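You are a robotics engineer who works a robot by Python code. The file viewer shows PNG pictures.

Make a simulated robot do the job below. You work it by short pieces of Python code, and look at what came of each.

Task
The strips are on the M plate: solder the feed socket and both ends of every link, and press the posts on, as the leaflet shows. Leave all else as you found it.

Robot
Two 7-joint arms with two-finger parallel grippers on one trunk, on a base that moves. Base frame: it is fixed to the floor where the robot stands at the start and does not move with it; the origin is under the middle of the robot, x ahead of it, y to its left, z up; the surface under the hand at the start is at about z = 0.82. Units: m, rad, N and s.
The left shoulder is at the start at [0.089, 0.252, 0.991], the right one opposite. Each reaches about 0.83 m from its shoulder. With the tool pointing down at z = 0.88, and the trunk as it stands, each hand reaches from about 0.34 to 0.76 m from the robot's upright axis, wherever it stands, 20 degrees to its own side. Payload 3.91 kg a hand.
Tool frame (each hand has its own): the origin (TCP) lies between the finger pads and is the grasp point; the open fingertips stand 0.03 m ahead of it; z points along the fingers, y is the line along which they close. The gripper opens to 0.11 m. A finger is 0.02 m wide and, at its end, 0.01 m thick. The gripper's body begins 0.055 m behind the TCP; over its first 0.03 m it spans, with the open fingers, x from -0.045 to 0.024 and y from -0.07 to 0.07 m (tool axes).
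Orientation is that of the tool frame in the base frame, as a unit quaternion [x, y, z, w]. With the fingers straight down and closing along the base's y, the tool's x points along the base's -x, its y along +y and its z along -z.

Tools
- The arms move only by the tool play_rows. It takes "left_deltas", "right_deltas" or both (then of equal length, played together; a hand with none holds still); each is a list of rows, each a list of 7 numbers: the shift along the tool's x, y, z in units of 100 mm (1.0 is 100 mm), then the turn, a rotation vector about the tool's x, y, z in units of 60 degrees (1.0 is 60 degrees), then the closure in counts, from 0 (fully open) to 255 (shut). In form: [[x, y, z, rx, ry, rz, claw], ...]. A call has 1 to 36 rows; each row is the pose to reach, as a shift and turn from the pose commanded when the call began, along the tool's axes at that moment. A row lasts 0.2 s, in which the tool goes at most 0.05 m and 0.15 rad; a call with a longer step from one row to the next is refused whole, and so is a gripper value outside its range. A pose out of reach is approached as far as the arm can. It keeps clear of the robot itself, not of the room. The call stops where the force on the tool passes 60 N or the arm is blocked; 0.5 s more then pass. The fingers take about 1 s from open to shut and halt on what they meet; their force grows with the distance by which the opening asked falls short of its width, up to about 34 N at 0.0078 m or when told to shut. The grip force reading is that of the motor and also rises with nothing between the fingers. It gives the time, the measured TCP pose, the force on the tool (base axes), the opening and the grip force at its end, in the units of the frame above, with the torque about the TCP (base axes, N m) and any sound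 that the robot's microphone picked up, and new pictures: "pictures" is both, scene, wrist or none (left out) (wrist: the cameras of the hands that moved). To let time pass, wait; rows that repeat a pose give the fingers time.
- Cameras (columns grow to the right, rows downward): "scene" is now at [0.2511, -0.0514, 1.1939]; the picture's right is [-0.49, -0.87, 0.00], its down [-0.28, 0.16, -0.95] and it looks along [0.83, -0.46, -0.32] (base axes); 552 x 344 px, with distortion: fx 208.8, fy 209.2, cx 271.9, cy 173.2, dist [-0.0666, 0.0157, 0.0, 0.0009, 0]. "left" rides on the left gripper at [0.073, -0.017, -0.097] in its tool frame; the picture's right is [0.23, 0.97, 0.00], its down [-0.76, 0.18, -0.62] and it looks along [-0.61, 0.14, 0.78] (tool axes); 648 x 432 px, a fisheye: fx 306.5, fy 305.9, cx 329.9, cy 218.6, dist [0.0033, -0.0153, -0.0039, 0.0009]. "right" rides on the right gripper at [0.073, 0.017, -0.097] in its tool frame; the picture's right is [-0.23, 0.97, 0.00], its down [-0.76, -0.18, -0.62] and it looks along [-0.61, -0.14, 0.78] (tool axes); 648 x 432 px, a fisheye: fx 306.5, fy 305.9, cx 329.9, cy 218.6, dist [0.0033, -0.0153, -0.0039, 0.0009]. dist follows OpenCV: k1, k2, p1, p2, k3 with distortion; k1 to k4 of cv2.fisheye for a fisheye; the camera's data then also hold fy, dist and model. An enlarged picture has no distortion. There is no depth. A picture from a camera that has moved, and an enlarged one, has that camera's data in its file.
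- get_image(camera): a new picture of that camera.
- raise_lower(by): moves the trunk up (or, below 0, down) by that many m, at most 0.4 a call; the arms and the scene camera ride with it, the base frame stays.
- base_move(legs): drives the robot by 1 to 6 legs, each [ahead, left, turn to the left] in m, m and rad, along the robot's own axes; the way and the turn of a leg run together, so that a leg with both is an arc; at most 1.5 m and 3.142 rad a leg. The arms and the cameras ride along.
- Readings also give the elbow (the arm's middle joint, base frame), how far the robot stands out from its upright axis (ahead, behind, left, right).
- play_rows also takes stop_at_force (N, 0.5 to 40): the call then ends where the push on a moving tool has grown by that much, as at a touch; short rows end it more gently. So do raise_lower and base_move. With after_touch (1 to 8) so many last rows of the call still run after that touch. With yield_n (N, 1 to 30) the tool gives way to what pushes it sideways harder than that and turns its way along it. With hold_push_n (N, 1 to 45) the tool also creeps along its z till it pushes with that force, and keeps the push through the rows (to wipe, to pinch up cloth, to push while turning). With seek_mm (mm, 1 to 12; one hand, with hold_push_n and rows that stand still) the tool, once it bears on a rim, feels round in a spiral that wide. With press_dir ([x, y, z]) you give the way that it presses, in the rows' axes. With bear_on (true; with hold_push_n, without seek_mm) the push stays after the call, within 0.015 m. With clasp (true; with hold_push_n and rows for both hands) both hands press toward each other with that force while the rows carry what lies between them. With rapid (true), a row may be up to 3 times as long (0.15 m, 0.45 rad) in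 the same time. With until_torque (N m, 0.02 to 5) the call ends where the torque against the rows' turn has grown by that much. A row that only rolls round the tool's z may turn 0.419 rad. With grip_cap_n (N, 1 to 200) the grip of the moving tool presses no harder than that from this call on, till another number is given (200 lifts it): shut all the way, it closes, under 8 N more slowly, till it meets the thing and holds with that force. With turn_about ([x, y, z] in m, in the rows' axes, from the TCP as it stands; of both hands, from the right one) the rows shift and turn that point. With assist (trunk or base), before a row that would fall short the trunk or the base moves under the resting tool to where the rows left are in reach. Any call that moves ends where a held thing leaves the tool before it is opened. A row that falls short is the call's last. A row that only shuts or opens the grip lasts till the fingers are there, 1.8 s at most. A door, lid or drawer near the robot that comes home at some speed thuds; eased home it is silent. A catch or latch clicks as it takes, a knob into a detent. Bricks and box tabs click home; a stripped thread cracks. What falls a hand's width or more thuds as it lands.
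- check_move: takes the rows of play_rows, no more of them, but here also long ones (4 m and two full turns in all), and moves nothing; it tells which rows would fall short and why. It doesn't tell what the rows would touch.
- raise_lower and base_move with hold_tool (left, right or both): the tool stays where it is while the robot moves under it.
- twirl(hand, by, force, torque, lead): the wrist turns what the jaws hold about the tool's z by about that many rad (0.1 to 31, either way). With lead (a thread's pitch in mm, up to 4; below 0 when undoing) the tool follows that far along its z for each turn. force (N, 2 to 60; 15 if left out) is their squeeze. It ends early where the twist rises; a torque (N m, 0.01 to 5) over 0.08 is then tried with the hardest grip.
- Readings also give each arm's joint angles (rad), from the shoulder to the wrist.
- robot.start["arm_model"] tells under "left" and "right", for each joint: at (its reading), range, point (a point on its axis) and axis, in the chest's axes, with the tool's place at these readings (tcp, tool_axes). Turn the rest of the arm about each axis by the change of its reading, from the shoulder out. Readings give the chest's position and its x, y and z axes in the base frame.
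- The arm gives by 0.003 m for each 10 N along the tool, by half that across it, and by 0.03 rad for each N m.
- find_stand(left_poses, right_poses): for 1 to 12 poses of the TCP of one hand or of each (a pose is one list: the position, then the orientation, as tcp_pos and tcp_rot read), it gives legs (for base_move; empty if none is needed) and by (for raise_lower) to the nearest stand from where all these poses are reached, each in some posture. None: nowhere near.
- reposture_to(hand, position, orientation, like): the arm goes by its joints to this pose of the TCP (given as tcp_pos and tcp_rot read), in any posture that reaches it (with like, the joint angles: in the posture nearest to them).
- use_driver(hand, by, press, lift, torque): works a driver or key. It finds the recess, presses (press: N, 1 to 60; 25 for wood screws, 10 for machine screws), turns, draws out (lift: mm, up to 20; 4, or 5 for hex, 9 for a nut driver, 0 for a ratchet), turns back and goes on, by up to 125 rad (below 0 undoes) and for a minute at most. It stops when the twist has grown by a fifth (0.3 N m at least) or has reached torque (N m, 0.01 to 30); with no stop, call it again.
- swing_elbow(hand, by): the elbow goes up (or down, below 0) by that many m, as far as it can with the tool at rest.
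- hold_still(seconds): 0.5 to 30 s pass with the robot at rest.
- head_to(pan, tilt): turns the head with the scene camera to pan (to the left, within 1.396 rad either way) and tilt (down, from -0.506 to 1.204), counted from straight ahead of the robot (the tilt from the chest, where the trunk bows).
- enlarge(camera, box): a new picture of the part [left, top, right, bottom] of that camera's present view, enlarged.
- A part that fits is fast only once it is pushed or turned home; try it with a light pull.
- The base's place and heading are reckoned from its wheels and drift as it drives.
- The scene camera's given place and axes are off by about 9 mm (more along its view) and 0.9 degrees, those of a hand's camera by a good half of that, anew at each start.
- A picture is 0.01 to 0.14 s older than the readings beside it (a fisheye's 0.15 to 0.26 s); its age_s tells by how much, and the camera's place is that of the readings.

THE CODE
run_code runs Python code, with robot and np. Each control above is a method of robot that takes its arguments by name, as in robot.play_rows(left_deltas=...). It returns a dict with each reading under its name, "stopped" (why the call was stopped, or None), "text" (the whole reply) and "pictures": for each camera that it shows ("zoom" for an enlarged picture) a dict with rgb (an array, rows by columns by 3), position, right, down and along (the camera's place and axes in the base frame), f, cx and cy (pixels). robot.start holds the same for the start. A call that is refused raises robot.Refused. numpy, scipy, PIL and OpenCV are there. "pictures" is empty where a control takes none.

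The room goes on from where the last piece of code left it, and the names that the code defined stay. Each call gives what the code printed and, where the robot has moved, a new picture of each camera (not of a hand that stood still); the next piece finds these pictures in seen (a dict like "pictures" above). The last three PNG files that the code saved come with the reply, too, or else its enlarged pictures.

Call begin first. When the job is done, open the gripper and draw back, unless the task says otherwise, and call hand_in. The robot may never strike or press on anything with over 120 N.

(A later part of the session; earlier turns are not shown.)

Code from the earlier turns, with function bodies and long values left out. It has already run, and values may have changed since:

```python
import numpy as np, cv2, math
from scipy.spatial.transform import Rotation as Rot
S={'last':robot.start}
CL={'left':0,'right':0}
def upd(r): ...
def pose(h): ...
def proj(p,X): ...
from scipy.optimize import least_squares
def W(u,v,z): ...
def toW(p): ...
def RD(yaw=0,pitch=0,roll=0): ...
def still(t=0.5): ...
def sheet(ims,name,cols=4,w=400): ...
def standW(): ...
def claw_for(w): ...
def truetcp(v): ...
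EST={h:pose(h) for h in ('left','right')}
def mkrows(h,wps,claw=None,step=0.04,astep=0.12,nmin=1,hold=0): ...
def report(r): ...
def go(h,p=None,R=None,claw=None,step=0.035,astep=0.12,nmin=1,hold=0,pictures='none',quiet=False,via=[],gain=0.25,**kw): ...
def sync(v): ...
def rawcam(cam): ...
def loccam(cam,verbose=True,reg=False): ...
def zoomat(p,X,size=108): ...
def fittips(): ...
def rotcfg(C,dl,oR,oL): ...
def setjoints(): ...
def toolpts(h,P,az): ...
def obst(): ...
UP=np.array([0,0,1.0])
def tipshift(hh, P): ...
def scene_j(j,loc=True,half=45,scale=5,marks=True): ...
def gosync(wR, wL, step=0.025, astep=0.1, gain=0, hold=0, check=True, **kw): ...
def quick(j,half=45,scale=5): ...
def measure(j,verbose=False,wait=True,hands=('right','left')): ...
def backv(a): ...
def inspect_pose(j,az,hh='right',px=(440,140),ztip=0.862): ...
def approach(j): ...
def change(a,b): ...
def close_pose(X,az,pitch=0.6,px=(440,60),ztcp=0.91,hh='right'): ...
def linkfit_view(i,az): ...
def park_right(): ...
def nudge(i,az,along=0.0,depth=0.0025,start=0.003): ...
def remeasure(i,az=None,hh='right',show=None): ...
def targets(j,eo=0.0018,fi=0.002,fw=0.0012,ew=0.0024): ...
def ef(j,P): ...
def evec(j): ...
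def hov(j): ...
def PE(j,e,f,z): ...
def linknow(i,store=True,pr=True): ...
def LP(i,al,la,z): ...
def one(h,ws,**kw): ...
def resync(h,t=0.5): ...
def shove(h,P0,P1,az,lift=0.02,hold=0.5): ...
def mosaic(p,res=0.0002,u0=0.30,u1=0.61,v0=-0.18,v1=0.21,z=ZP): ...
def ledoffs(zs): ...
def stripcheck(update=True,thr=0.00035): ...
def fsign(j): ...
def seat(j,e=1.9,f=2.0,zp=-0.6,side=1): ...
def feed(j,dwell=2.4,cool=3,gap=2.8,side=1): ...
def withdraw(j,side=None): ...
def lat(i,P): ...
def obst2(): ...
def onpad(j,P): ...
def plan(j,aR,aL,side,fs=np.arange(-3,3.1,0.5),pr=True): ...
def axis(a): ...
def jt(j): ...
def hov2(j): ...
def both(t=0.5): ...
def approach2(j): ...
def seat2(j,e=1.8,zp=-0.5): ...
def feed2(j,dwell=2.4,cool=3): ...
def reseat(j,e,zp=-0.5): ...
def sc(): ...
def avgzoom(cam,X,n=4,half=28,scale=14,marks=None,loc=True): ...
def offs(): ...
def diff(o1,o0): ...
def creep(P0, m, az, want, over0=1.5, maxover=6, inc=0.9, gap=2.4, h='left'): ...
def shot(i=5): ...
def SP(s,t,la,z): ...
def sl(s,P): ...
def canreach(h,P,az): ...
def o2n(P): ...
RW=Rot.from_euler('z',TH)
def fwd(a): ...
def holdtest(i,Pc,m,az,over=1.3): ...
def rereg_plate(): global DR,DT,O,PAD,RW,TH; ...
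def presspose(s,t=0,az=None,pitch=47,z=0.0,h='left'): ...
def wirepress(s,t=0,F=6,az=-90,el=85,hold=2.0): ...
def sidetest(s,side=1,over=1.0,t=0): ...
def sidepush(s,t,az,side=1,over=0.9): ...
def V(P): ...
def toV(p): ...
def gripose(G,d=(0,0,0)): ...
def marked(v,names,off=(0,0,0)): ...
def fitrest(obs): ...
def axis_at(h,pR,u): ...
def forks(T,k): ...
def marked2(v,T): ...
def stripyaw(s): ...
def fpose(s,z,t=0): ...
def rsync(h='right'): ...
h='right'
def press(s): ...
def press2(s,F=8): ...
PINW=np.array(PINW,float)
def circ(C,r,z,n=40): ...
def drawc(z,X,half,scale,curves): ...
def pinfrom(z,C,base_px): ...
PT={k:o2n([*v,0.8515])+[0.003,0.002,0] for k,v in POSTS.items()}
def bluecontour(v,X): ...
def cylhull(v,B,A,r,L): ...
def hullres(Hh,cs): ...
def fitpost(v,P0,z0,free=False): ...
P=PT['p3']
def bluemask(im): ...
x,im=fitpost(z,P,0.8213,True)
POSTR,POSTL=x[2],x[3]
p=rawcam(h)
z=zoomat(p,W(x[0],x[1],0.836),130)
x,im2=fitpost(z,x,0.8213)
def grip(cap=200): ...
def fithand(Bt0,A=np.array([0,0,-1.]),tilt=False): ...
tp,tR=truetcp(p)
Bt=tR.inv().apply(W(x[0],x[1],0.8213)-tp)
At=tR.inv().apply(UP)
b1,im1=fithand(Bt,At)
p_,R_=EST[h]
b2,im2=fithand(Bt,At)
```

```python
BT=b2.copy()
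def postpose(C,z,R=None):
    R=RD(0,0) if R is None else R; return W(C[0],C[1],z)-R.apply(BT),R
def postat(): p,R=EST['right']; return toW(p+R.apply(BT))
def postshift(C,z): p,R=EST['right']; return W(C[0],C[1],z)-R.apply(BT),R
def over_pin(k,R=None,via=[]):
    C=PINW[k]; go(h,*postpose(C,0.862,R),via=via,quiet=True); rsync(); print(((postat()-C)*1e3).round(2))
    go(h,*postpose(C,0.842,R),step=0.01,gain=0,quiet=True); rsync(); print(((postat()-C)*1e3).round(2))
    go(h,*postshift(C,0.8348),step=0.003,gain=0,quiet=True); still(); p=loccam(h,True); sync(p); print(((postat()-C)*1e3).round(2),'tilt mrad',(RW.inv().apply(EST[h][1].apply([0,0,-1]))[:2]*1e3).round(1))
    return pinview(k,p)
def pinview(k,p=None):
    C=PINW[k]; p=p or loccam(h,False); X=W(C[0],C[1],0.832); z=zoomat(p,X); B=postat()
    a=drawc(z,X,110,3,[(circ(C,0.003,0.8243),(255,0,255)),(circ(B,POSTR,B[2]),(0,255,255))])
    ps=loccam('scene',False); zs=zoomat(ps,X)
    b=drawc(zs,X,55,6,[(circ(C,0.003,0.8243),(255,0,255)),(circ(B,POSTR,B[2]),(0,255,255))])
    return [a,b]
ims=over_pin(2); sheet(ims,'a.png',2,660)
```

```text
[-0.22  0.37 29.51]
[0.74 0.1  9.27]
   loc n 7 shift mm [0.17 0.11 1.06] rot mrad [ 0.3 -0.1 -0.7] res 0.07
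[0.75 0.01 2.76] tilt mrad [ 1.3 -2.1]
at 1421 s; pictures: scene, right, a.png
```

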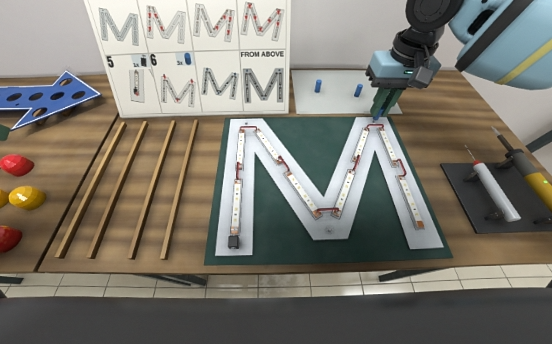

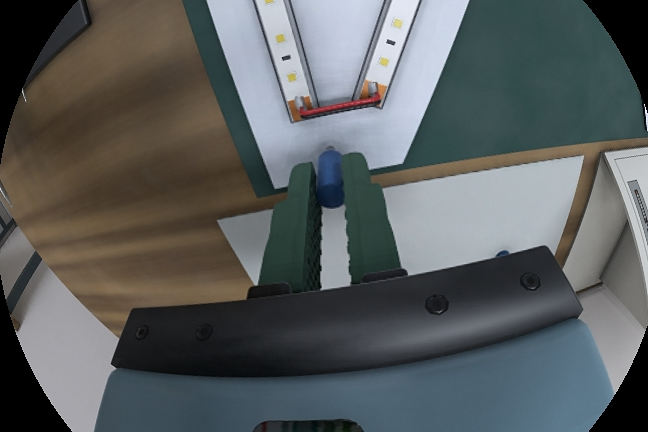

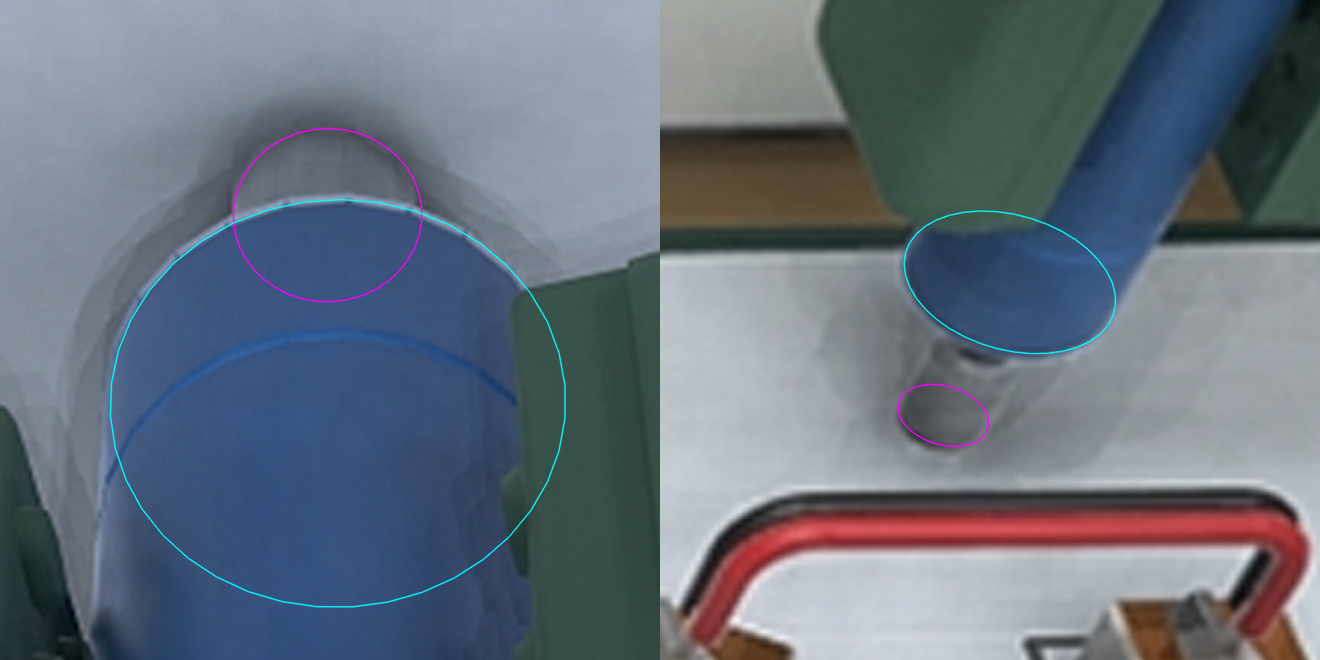

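```python
k=2; C=PINW[k]; f0=np.array(still(2)['right_ft_force'])
def st(msg=''):
    r=still(1.5); keep=EST[h]; p=loccam(h,False); sync(p); B=postat(); EST[h]=keep
    print(msg,'off',((B-C)*1e3).round(2)[:2],'above plate %.2f'%((B[2]-0.8243)*1e3),'cmd %.2f'%((postat()[2]-0.8243)*1e3),'F',(np.array(r['right_ft_force'])-f0).round(1)); return B
r=go(h,*postshift(C,0.8305),via=[postshift(C,0.834)],step=0.001,gain=0,quiet=True,stop_at_force=5); B=st()
if not r['stopped']:
    r=go(h,*postshift(C,0.8245),step=0.001,gain=0,quiet=True,stop_at_force=6); B=st()
print(r['text'][:400])
sheet(pinview(k),'a.png',2,660)
```

```text
off [-0.28  0.1 ] above plate 5.84 cmd 6.20 F [ 0.1 -0.4 -0.5]
 off [-0.01  0.11] above plate 0.02 cmd 0.20 F [ 0.7 -0.8  1.6]
t: 1427.3
left_tcp_pos: [0.7385, 0.3322, 0.9998]
left_tcp_rot: [0.132, 0.98, -0.021, 0.149]
left_ft_force: [0.6, 0.0, -0.8]
left_ft_torque: [0.01, 0.03, 0.01]
left_opening: 0.0398
left_grasp_force: 0.0
left_joint angles: [1.861, 1.41, -0.663, 2.161, 1.658, -1.869, 0.731]
left_elbow: [0.5368, 0.5688, 1.0243]
right_tcp_pos: [0.7228, -0.343, 0.8694]
right_tcp_rot: [0.133, 0.991, 0.001, 0.001]
right_f
at 1429 s; pictures: scene, right, a.png
```

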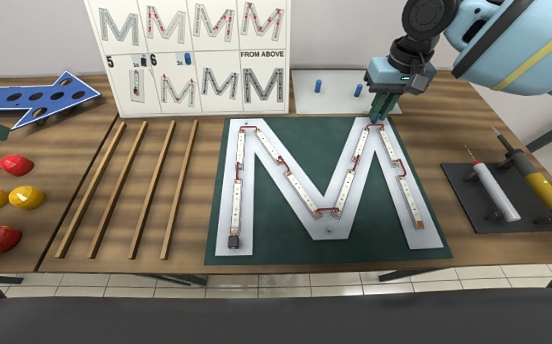

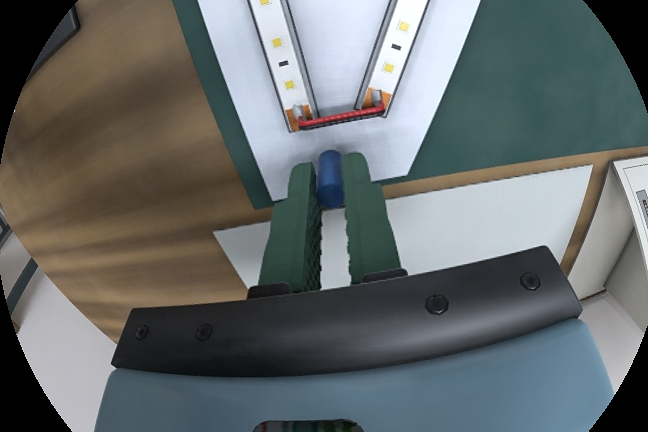

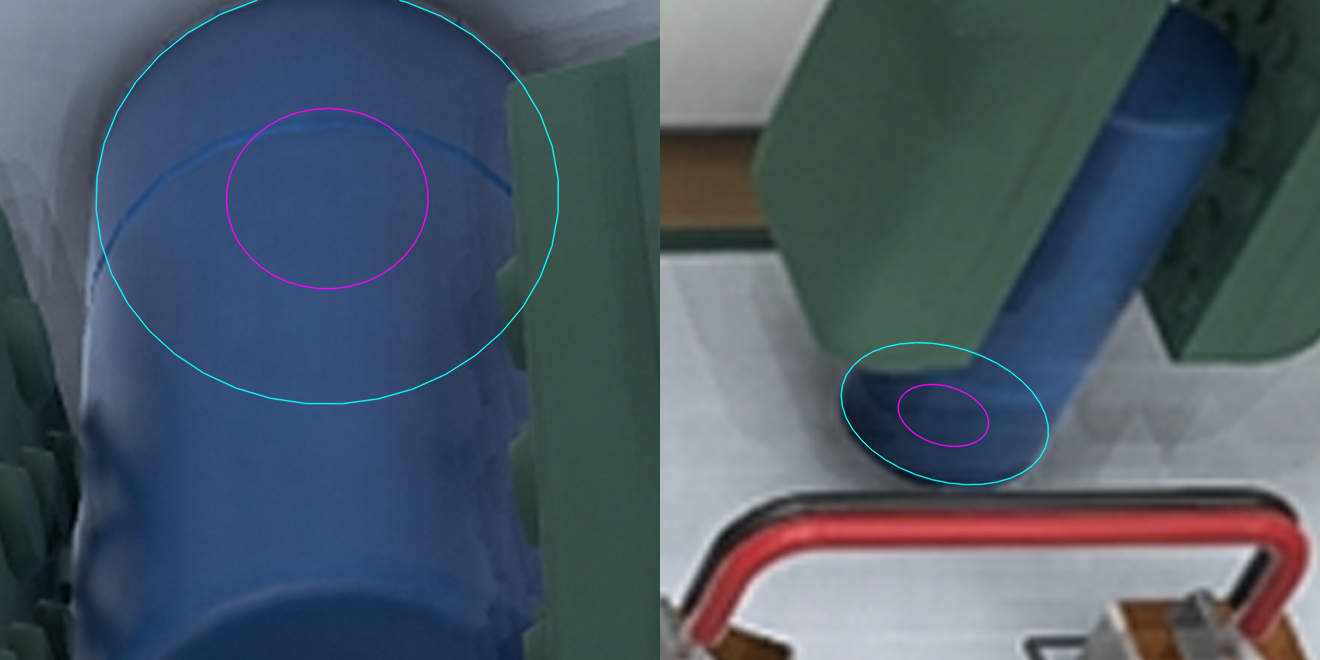

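```python
def sounds(r): return [l for l in r['text'].split('\n') if 'sound' in l.lower() or 'click' in l.lower() or 'heard' in l.lower()]
def home(F=20):
    r=robot.play_rows(right_deltas=[[0,0,0,0,0,0,255]]*15,hold_push_n=F,pictures='none'); upd(r); print(r['stopped'],r.get('right_mean force'),sounds(r),[l for l in r['text'].split('\n') if ':' not in l[:25]])
    p=loccam(h,False); sync(p); B=postat(); print('off',((B-C)*1e3).round(2)[:2],'above plate %.2f'%((B[2]-0.8243)*1e3)); r=still(1.5); print(r['right_ft_force'])
home(20); b3,im=fithand(BT)
```

```text
None [-1.1, -2.17, 18.43] [] ["right joints allow a turn about the tool's z of: [2.094, -3.665]", 'trunk travel left (down, up): [-0.281, 0.234]']
off [-0.03  0.09] above plate -0.00
[-1.0, -1.9, 19.6]
in hand [ 0.06 -0.38] z 45.0 rms 1.15 104
at 1434 s; pictures: scene, 6688_zoom.png, 6689_zoom.png, 6692_zoom.png
```

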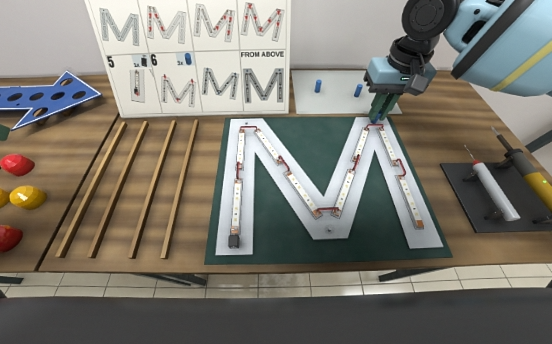

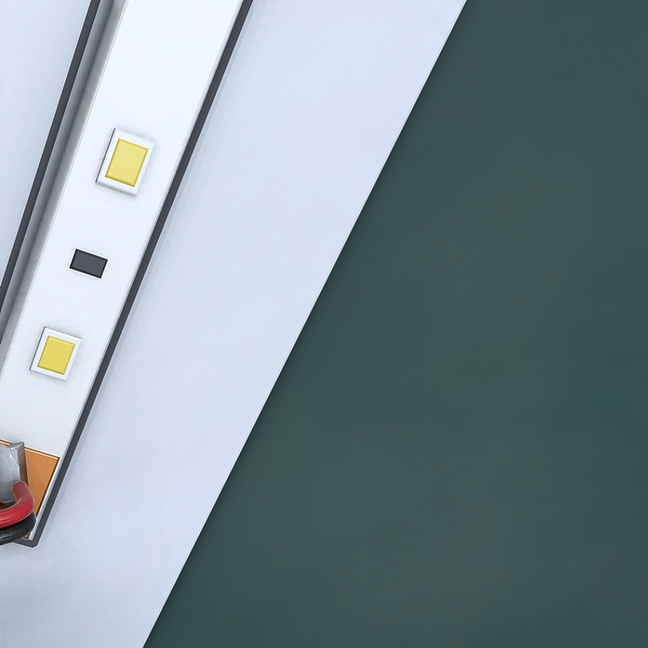

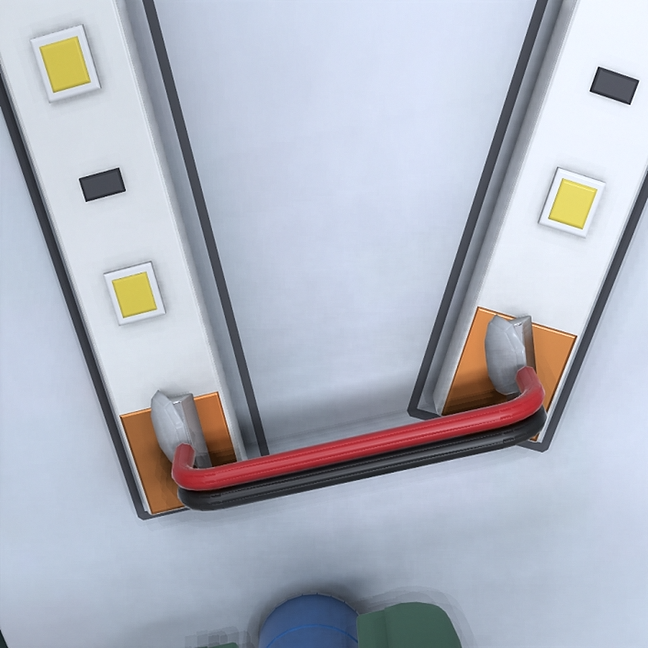

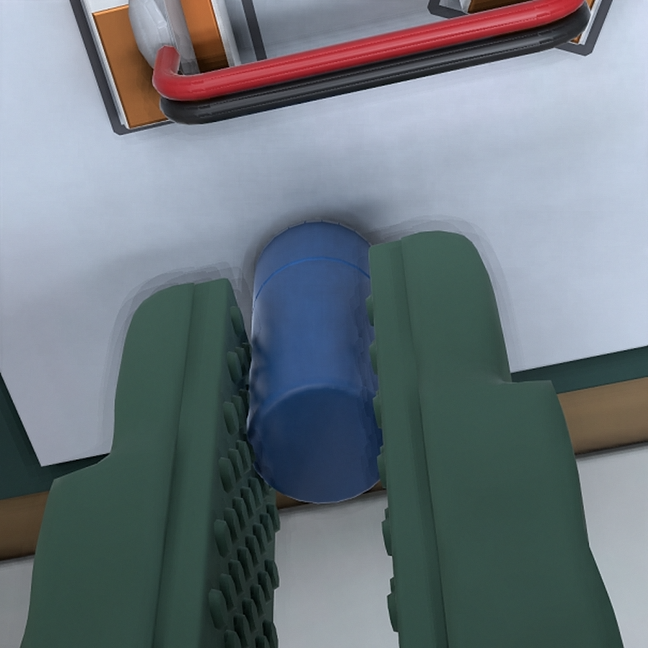

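```python
def rawz(): return toW(pose(h)[0]+pose(h)[1].apply(BT))[2]
def pull(first=0.0055):
    z0=rawz()
    for d in (first,0.001,0.001,0.001):
        n=max(1,int(d/0.0015)); rows=[[0,0,-d*10*(i+1)/n,0,0,0,255] for i in range(n)]
        r=robot.play_rows(right_deltas=rows,pictures='none'); upd(r); report(r); r=still(2); p=loccam(h,False); sync(p); B=postat()
        F=np.array(r['right_ft_force'])-f0; up=(rawz()-z0)*1e3
        print('hand rose %.2f'%up,'post above plate %.2f'%((B[2]-0.8243)*1e3),'F',F.round(1),'T',r['right_ft_torque'])
        if up>0.7 or F[2]<-2: break
pull()
```

```text
hand rose 0.00 post above plate 0.02 F [ 2.5 -2.3  9. ] T [-0.06, -0.05, 0.01]
hand rose 0.00 post above plate 0.04 F [ 2.8 -0.8  8. ] T [-0.06, -0.04, 0.01]
hand rose -0.00 post above plate 0.00 F [ 0.3 -1.   6.5] T [-0.07, -0.04, -0.01]
hand rose -0.00 post above plate -0.12 F [ 2.6 -1.1  3.7] T [-0.09, -0.05, 0.01]
at 1444 s; pictures: scene, 6708_zoom.png, 6712_zoom.png, 6713_zoom.png
```

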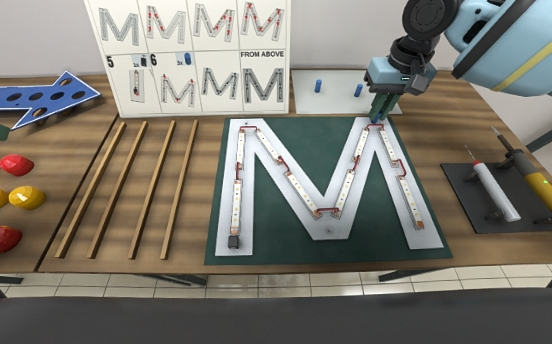

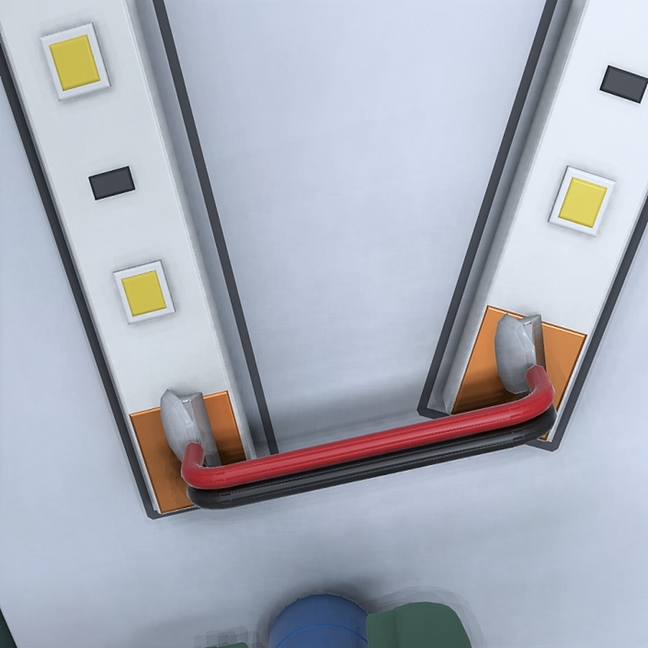

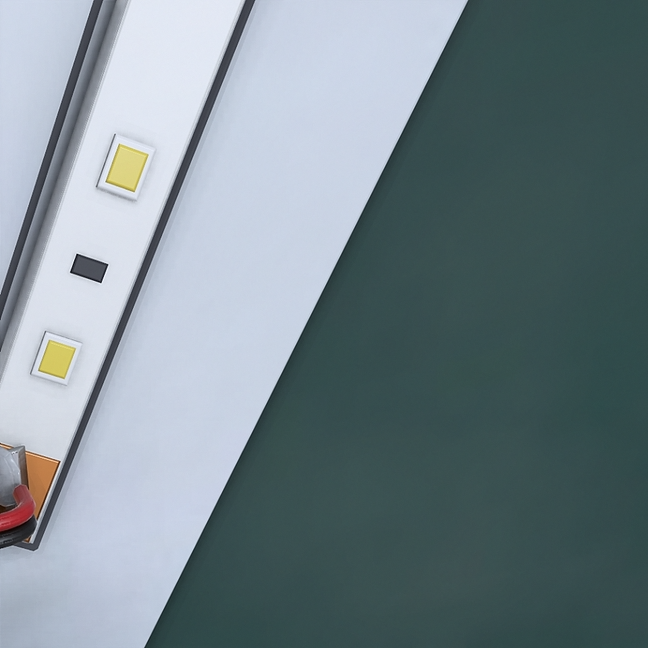

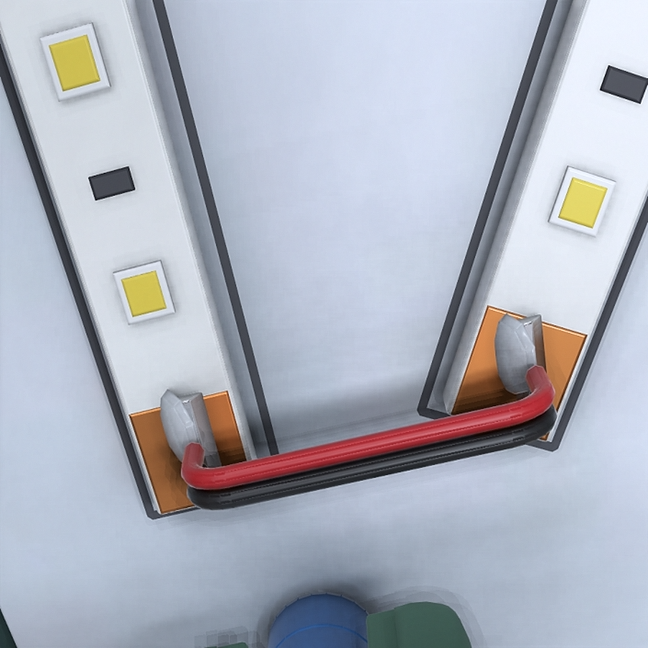

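```python
pull(0.0018)
```

```text
hand rose 0.00 post above plate 0.02 F [-0.2  0.9  0.9] T [-0.02, -0.02, 0.02]
hand rose 0.30 post above plate 0.05 F [ 0.   0.9 -0.6] T [-0.03, -0.01, -0.01]
hand rose 0.20 post above plate 0.06 F [ 0.1  0.2 -1.6] T [-0.02, 0.01, 0.0]
hand rose 2.00 post above plate 0.37 F [-1.   0.9 -2.3] T [-0.05, -0.01, 0.0]
at 1453 s; pictures: scene, 6729_zoom.png, 6733_zoom.png, 6734_zoom.png
```

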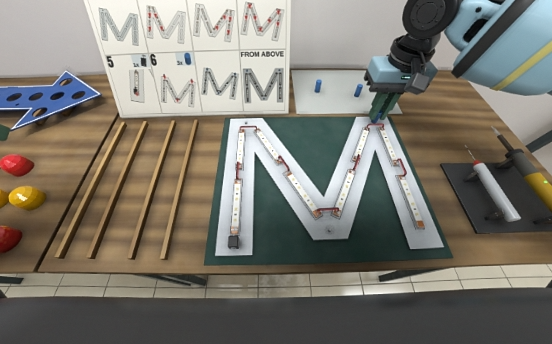

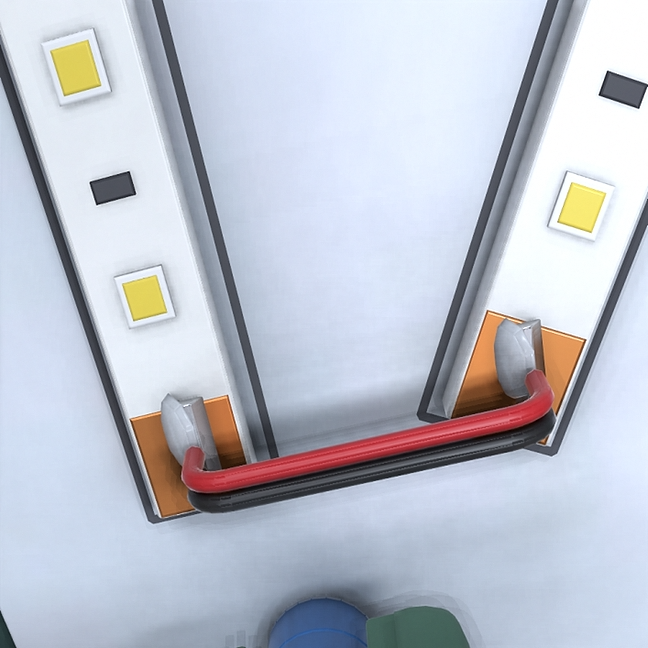

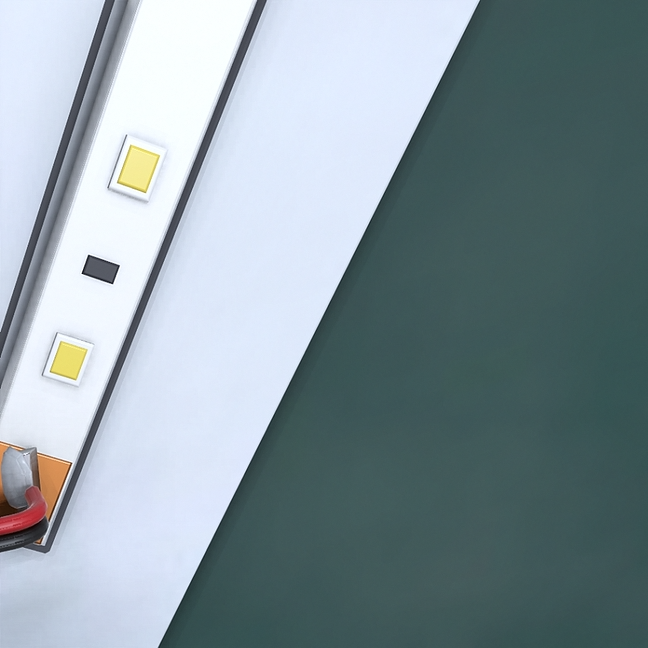

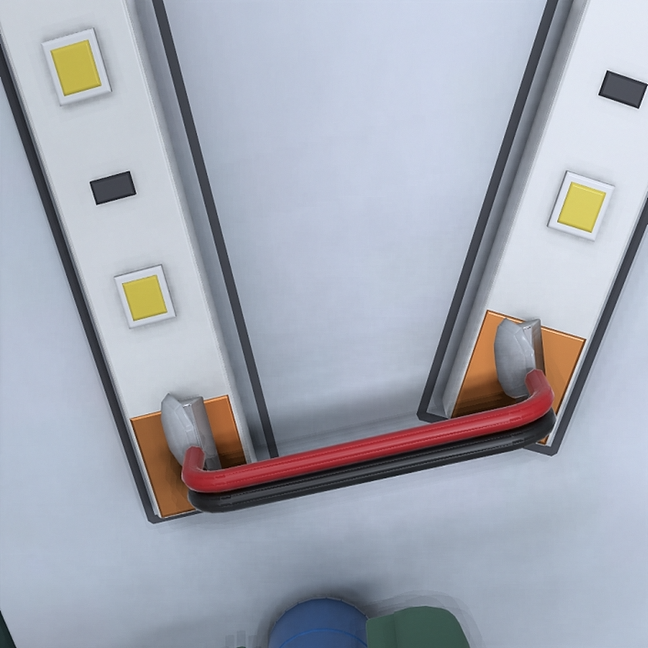

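```python
def dz(d,step=0.0015,**kw):
    n=max(1,int(np.ceil(abs(d)/step))); p,R=pose(h); v=R.inv().apply(UP)*d*10
    r=robot.play_rows(right_deltas=[[*(v*(i+1)/n),0,0,0,CL[h]] for i in range(n)],pictures='none',**kw); upd(r); report(r); return r
def ease():
    for i in range(6):
        F=np.array(still(1.5)['right_ft_force'])-f0; print('  ease',F.round(1))
        if F[2]<3: break
        dz(max(0.001,(F[2]-1.5)*0.00036))
def letgo(w=0.028):
    c=claw_for(w); r=robot.play_rows(right_deltas=[[0,0,0,0,0,0,c]]*5,pictures='none'); upd(r); CL[h]=c; report(r); still(); EST[h]=pose(h)
    p_,R_=EST[h]; go(h,p_+UP*0.055,R_,via=[(p_+UP*0.02,R_)],step=0.01,gain=0,quiet=True); still()
dz(-0.003); home(20); ease(); letgo()
p=loccam(h,True); z=zoomat(p,W(C[0],C[1],0.838),130); x,im=fitpost(z,C,0.8243); print(((x-C[:2])*1e3).round(2)); sc(); sheet([im],'a.png',1,648)
```

```text
None [0.73, -2.32, 18.41] [] ["right joints allow a turn about the tool's z of: [2.094, -3.665]", 'trunk travel left (down, up): [-0.281, 0.234]']
off [-0.01  0.14] above plate -0.01
[1.1, -2.1, 21.2]
  ease [ 0.8 -1.7 21.9]
  ease [1.  0.  9.2]
  ease [ 3.  -0.3  3. ]
  ease [2.9 0.4 2.5]
   loc n 9 shift mm [-0.23  0.33  1.25] rot mrad [-0.5 -0.1 -0.5] res 0.12
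post [ 0.5878 -0.1347] rms px 0.65 156
[-0.09 -0.09]
 strips: {4: ([0.7, 0.2], [0.3, -0.5])} hidden []
at 1471 s; pictures: scene, right, a.png
```

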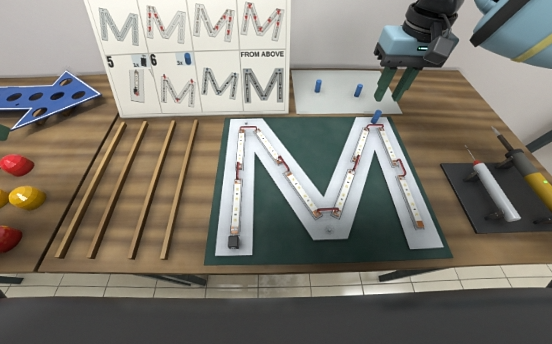

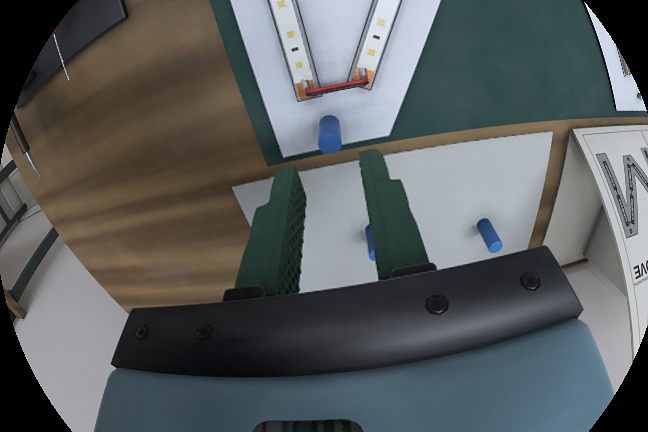

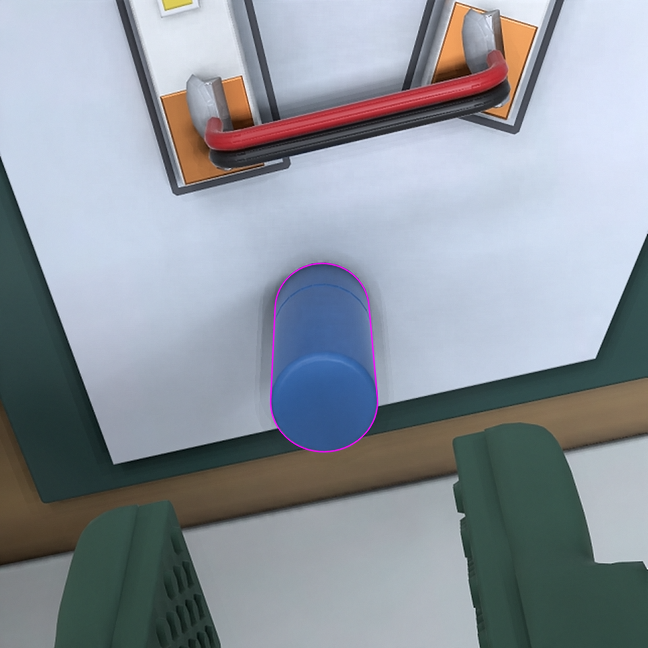

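```python
def pick_post(P,R=None,via=[],back=0.01):
    global BT,AT
    R=RD(0,0) if R is None else R; off=-R.apply([0,0,0.022])   # the post is held 22 mm ahead of the TCP
    def at(x,z): return W(x[0],x[1],z)+off,R
    go(h,*at(np.array(P[:2])-[back,0],0.903),claw=claw_for(0.028),via=via,quiet=True); still()
    p=rawcam(h); z=zoomat(p,W(P[0],P[1],0.836)); x,im0=fitpost(z,P,0.8213); EST[h]=truetcp(p)
    go(h,*at(x,0.872),step=0.015,gain=0,quiet=True); still()
    p=rawcam(h); z=zoomat(p,W(x[0],x[1],0.836),130); x,im1=fitpost(z,x,0.8213); EST[h]=truetcp(p)
    go(h,*at(x,0.8435),step=0.008,gain=0,quiet=True,stop_at_force=6); still()
    p=rawcam(h); z=zoomat(p,W(x[0],x[1],0.836),130); x,im2=fitpost(z,x,0.8213); tp,tR=truetcp(p); EST[h]=(tp,tR)
    Bt=tR.inv().apply(W(x[0],x[1],0.8213)-tp); AT=tR.inv().apply(UP); print('before grip',(Bt*1e3).round(1),AT.round(3))
    if abs(Bt[1])>0.002: sheet([im0,im1,im2],'a.png',3,600); raise Exception('off centre')
    grip(); go(h,tp+UP*0.05,tR,step=0.012,quiet=True); still(); BT,im3=fithand(Bt,AT); sheet([im1,im2,im3],'a.png',3,600)
pick_post(PT['p2']+[-0.002,-0.0015,0])
for R_ in (RD(0,0),RD(0.5,0),RD(-0.5,0)):
    ps=[postpose(PINW[1],z,R_) for z in (0.875,0.84,0.815)]
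    print(robot.check_move(right_deltas=mkrows('right',ps,None,0.05,0.15,1,0))['text'][:260])
```

```text
post [ 0.6896 -0.1213] rms px 0.47 186
post [ 0.6901 -0.1197] rms px 0.53 185
post [ 0.6893 -0.1212] rms px 2.49 234
before grip [-0.4  0.1 42.6] [ 0.006  0.002 -1.   ]
opening 0.0125 30.3
in hand [-0.36 -0.21] z 42.6 rms 3.21 100
every row is in reach
every row is in reach
every row is in reach
at 1480 s; pictures: scene, right, a.png
```

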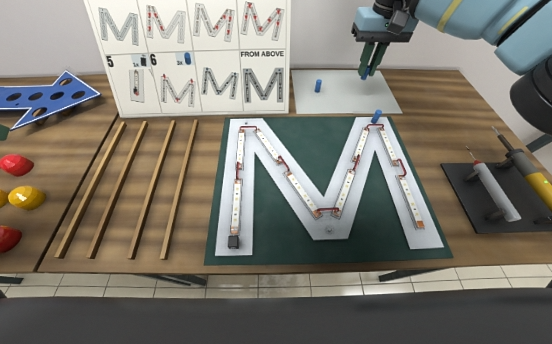

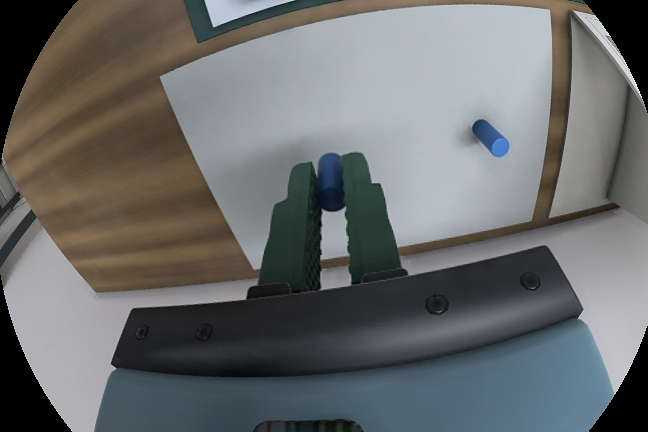

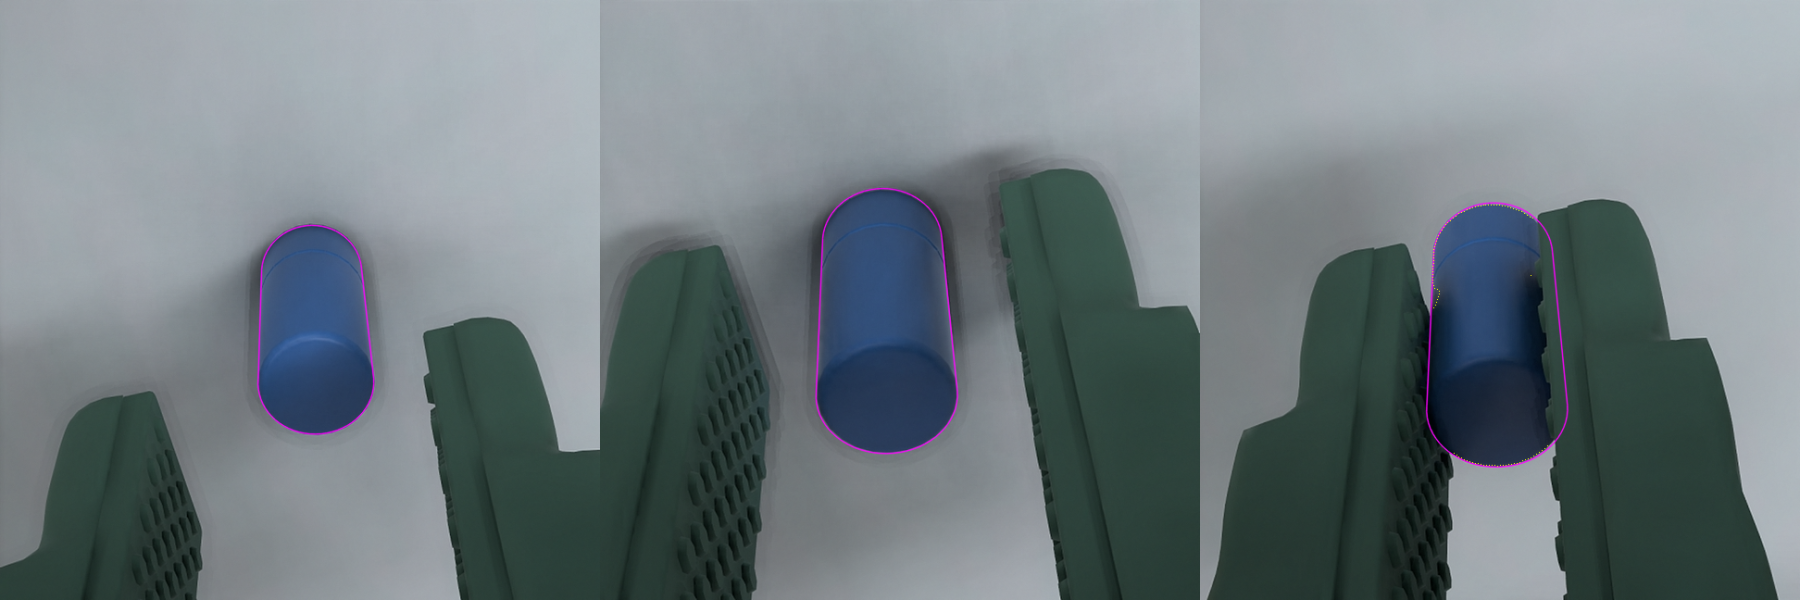

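```python
k=1; C=PINW[k]
ims=over_pin(1,via=[postpose((0.66,-0.08),0.89),postpose((0.345,0.012),0.885)]); sheet(ims,'a.png',2,660)
```

```text
[ 2.91  0.46 28.69]
[-0.33 -0.67  9.89]
   loc n 12 shift mm [ 2.19 -1.84  0.28] rot mrad [-0.   0.5  0.9] res 0.1
[-0.37 -0.47  1.43] tilt mrad [1.8 0.6]
at 1487 s; pictures: scene, right, a.png
```

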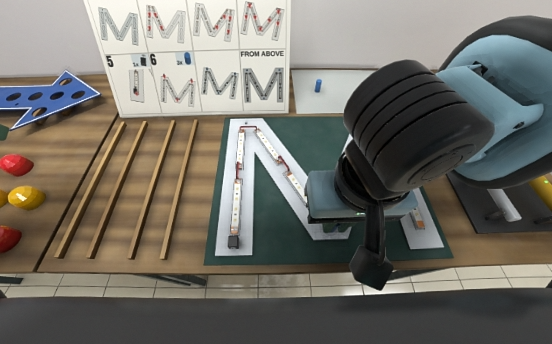

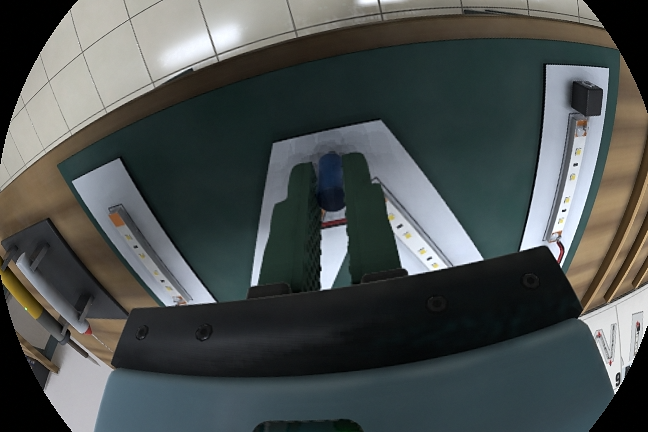

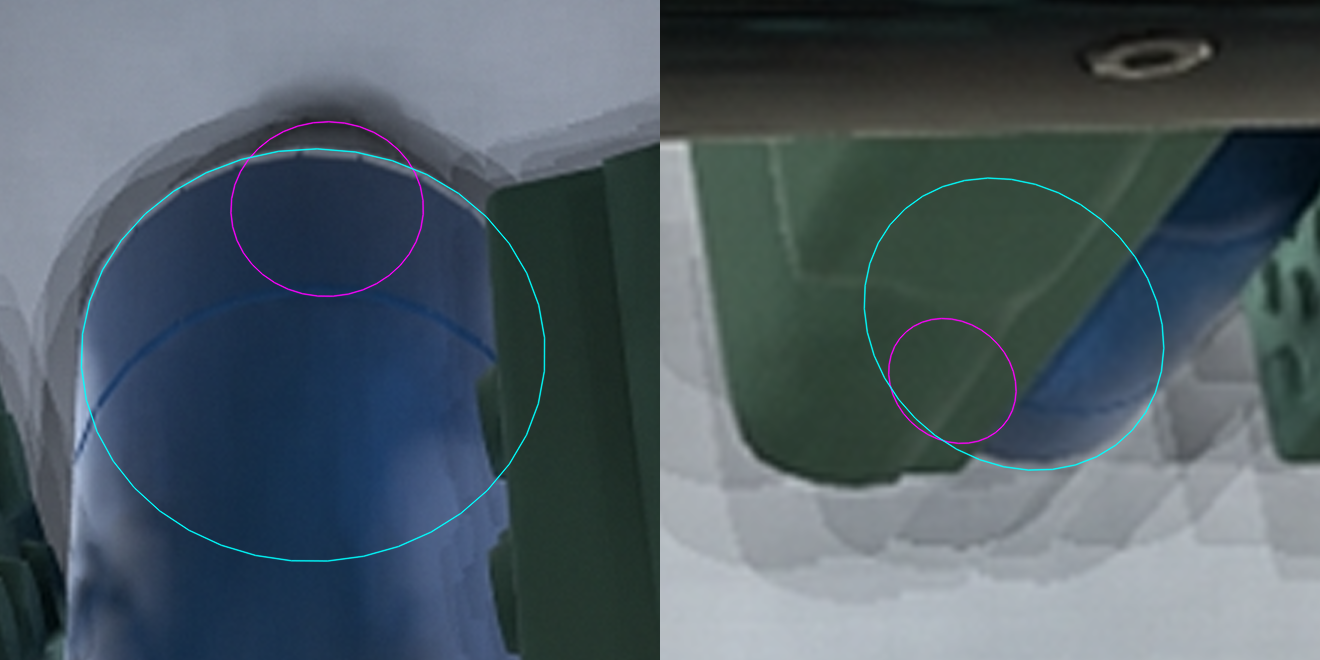

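```python
def insert():
    global f0
    f0=np.array(still(2)['right_ft_force'])
    r=go(h,*postshift(C,0.8305),via=[postshift(C,0.8335)],step=0.001,gain=0,quiet=True,stop_at_force=5); B=st()
    if r['stopped'] or B[2]>0.8315: return False
    r=go(h,*postshift(C,0.8245),step=0.001,gain=0,quiet=True,stop_at_force=6); B=st()
    return B[2]<0.8255
ok=insert(); print(ok)
if ok: home(20); ease()
sheet(pinview(k),'a.png',2,660)
```

```text
off [ 0.34 -0.02] above plate 6.70 cmd 6.20 F [-0.7  1.3  1.6]
 off [-0.11  0.18] above plate 0.62 cmd 0.20 F [-0.9 -0.1  0.3]
True
None [-3.01, -1.33, 19.2] ['heard: snap'] ["right joints allow a turn about the tool's z of: [1.222, -4.712]", 'trunk travel left (down, up): [-0.281, 0.234]']
off [-0.51  0.16] above plate 0.61
[-3.2, -1.5, 20.8]
  ease [-4.2 -0.9 21.9]
  ease [-3.4  0.2  2.7]
at 1503 s; pictures: scene, right, a.png
```

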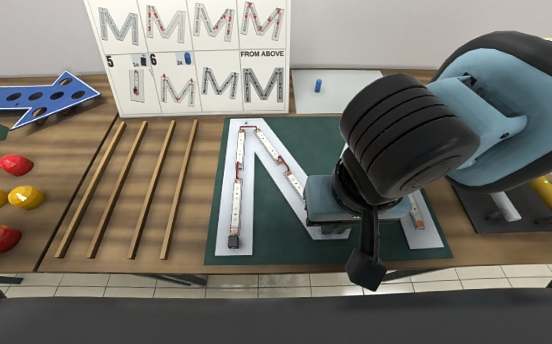

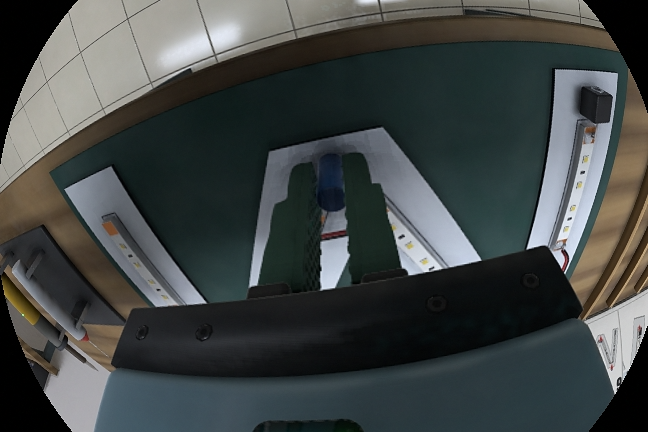

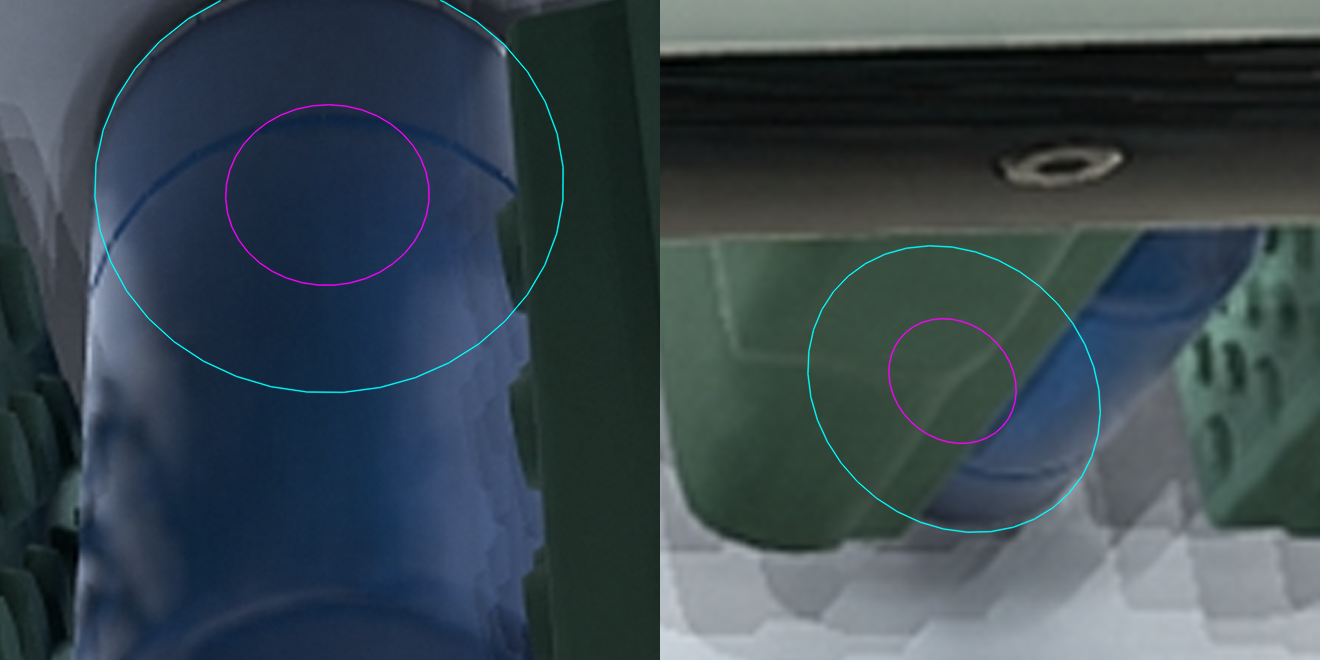

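```python
print(list(S.keys()))
_upd0=upd; HEARD=[]
def upd(r):
    for l in r['text'].split('\n'):
        if l.startswith('heard'): HEARD.append((r.get('t'),l)); print('   ## t',r.get('t'),l)
    return _upd0(r)
pull(0.001)
```

```text
['last', 'tgt_right', 'dz', 'tgt_left']
hand rose 0.00 post above plate 0.63 F [-2.   1.9  0.9] T [0.05, 0.15, 0.01]
hand rose -0.30 post above plate 0.65 F [ 0.6  0.7 -2.4] T [0.02, 0.08, 0.0]
at 1508 s; pictures: scene, 6865_zoom.png, 6866_zoom.png, 6867_zoom.png
```

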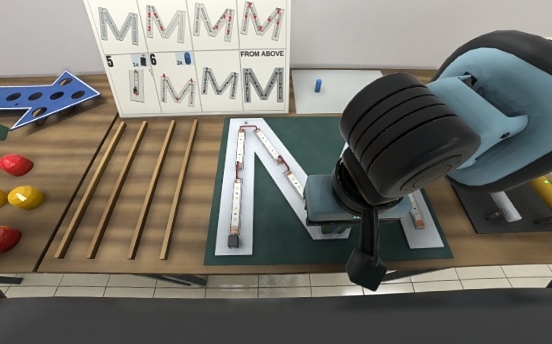

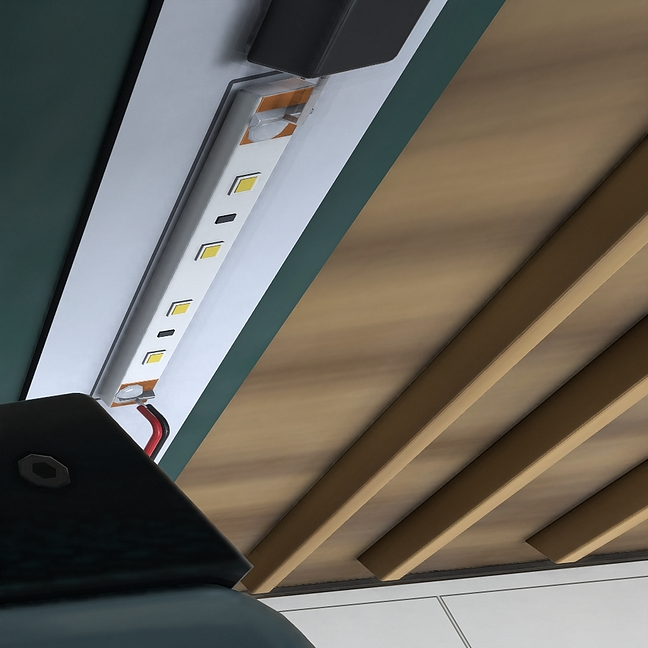

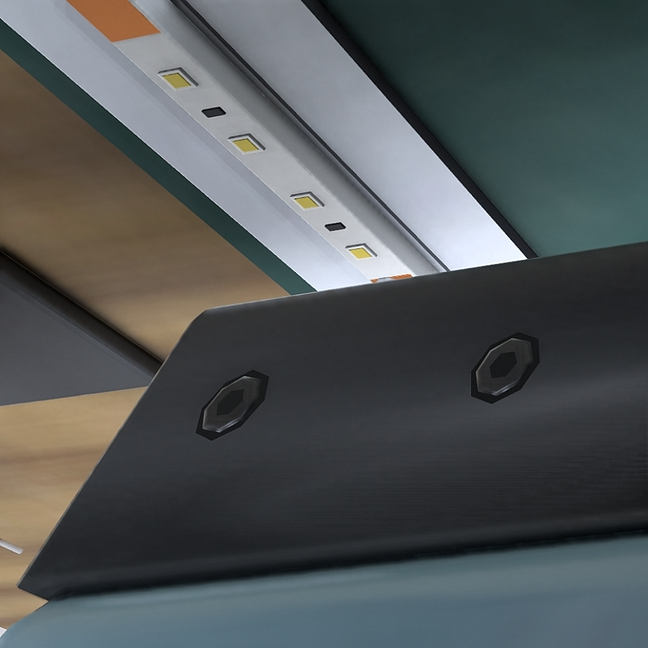

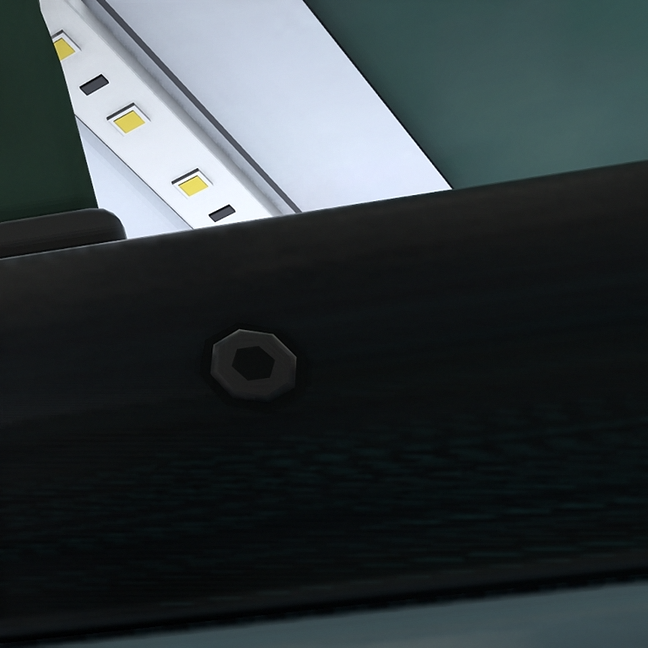

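```python
dz(-0.001)
home(20); ease(); letgo()
p=loccam(h,True); sync(p)
z=zoomat(p,W(C[0],C[1],0.838)); x,im=fitpost(z,C,0.8243); print((x-C[:2])*1e3)
print(standW(), toW(pose(h)[0]))
sheet([im,p['rgb']],'a.png',2,700)
```

```text
None [-0.97, -1.99, 18.85] [] ["right joints allow a turn about the tool's z of: [1.222, -4.712]", 'trunk travel left (down, up): [-0.281, 0.234]']
off [-0.43  0.21] above plate 0.58
[-1.1, -1.9, 19.9]
  ease [-2.3 -1.8 20.8]
  ease [-1.4  0.1  2.4]
   loc n 10 shift mm [ 1.94 -1.66  0.73] rot mrad [ 0.5  1.  -0.6] res 0.11
post [0.3334 0.0162] rms px 0.79 190
[-0.0778 -0.0404]
[ 0.0054  0.1132 -0.0105] [0.3307 0.016  0.9217]
at 1522 s; pictures: scene, right, a.png
```

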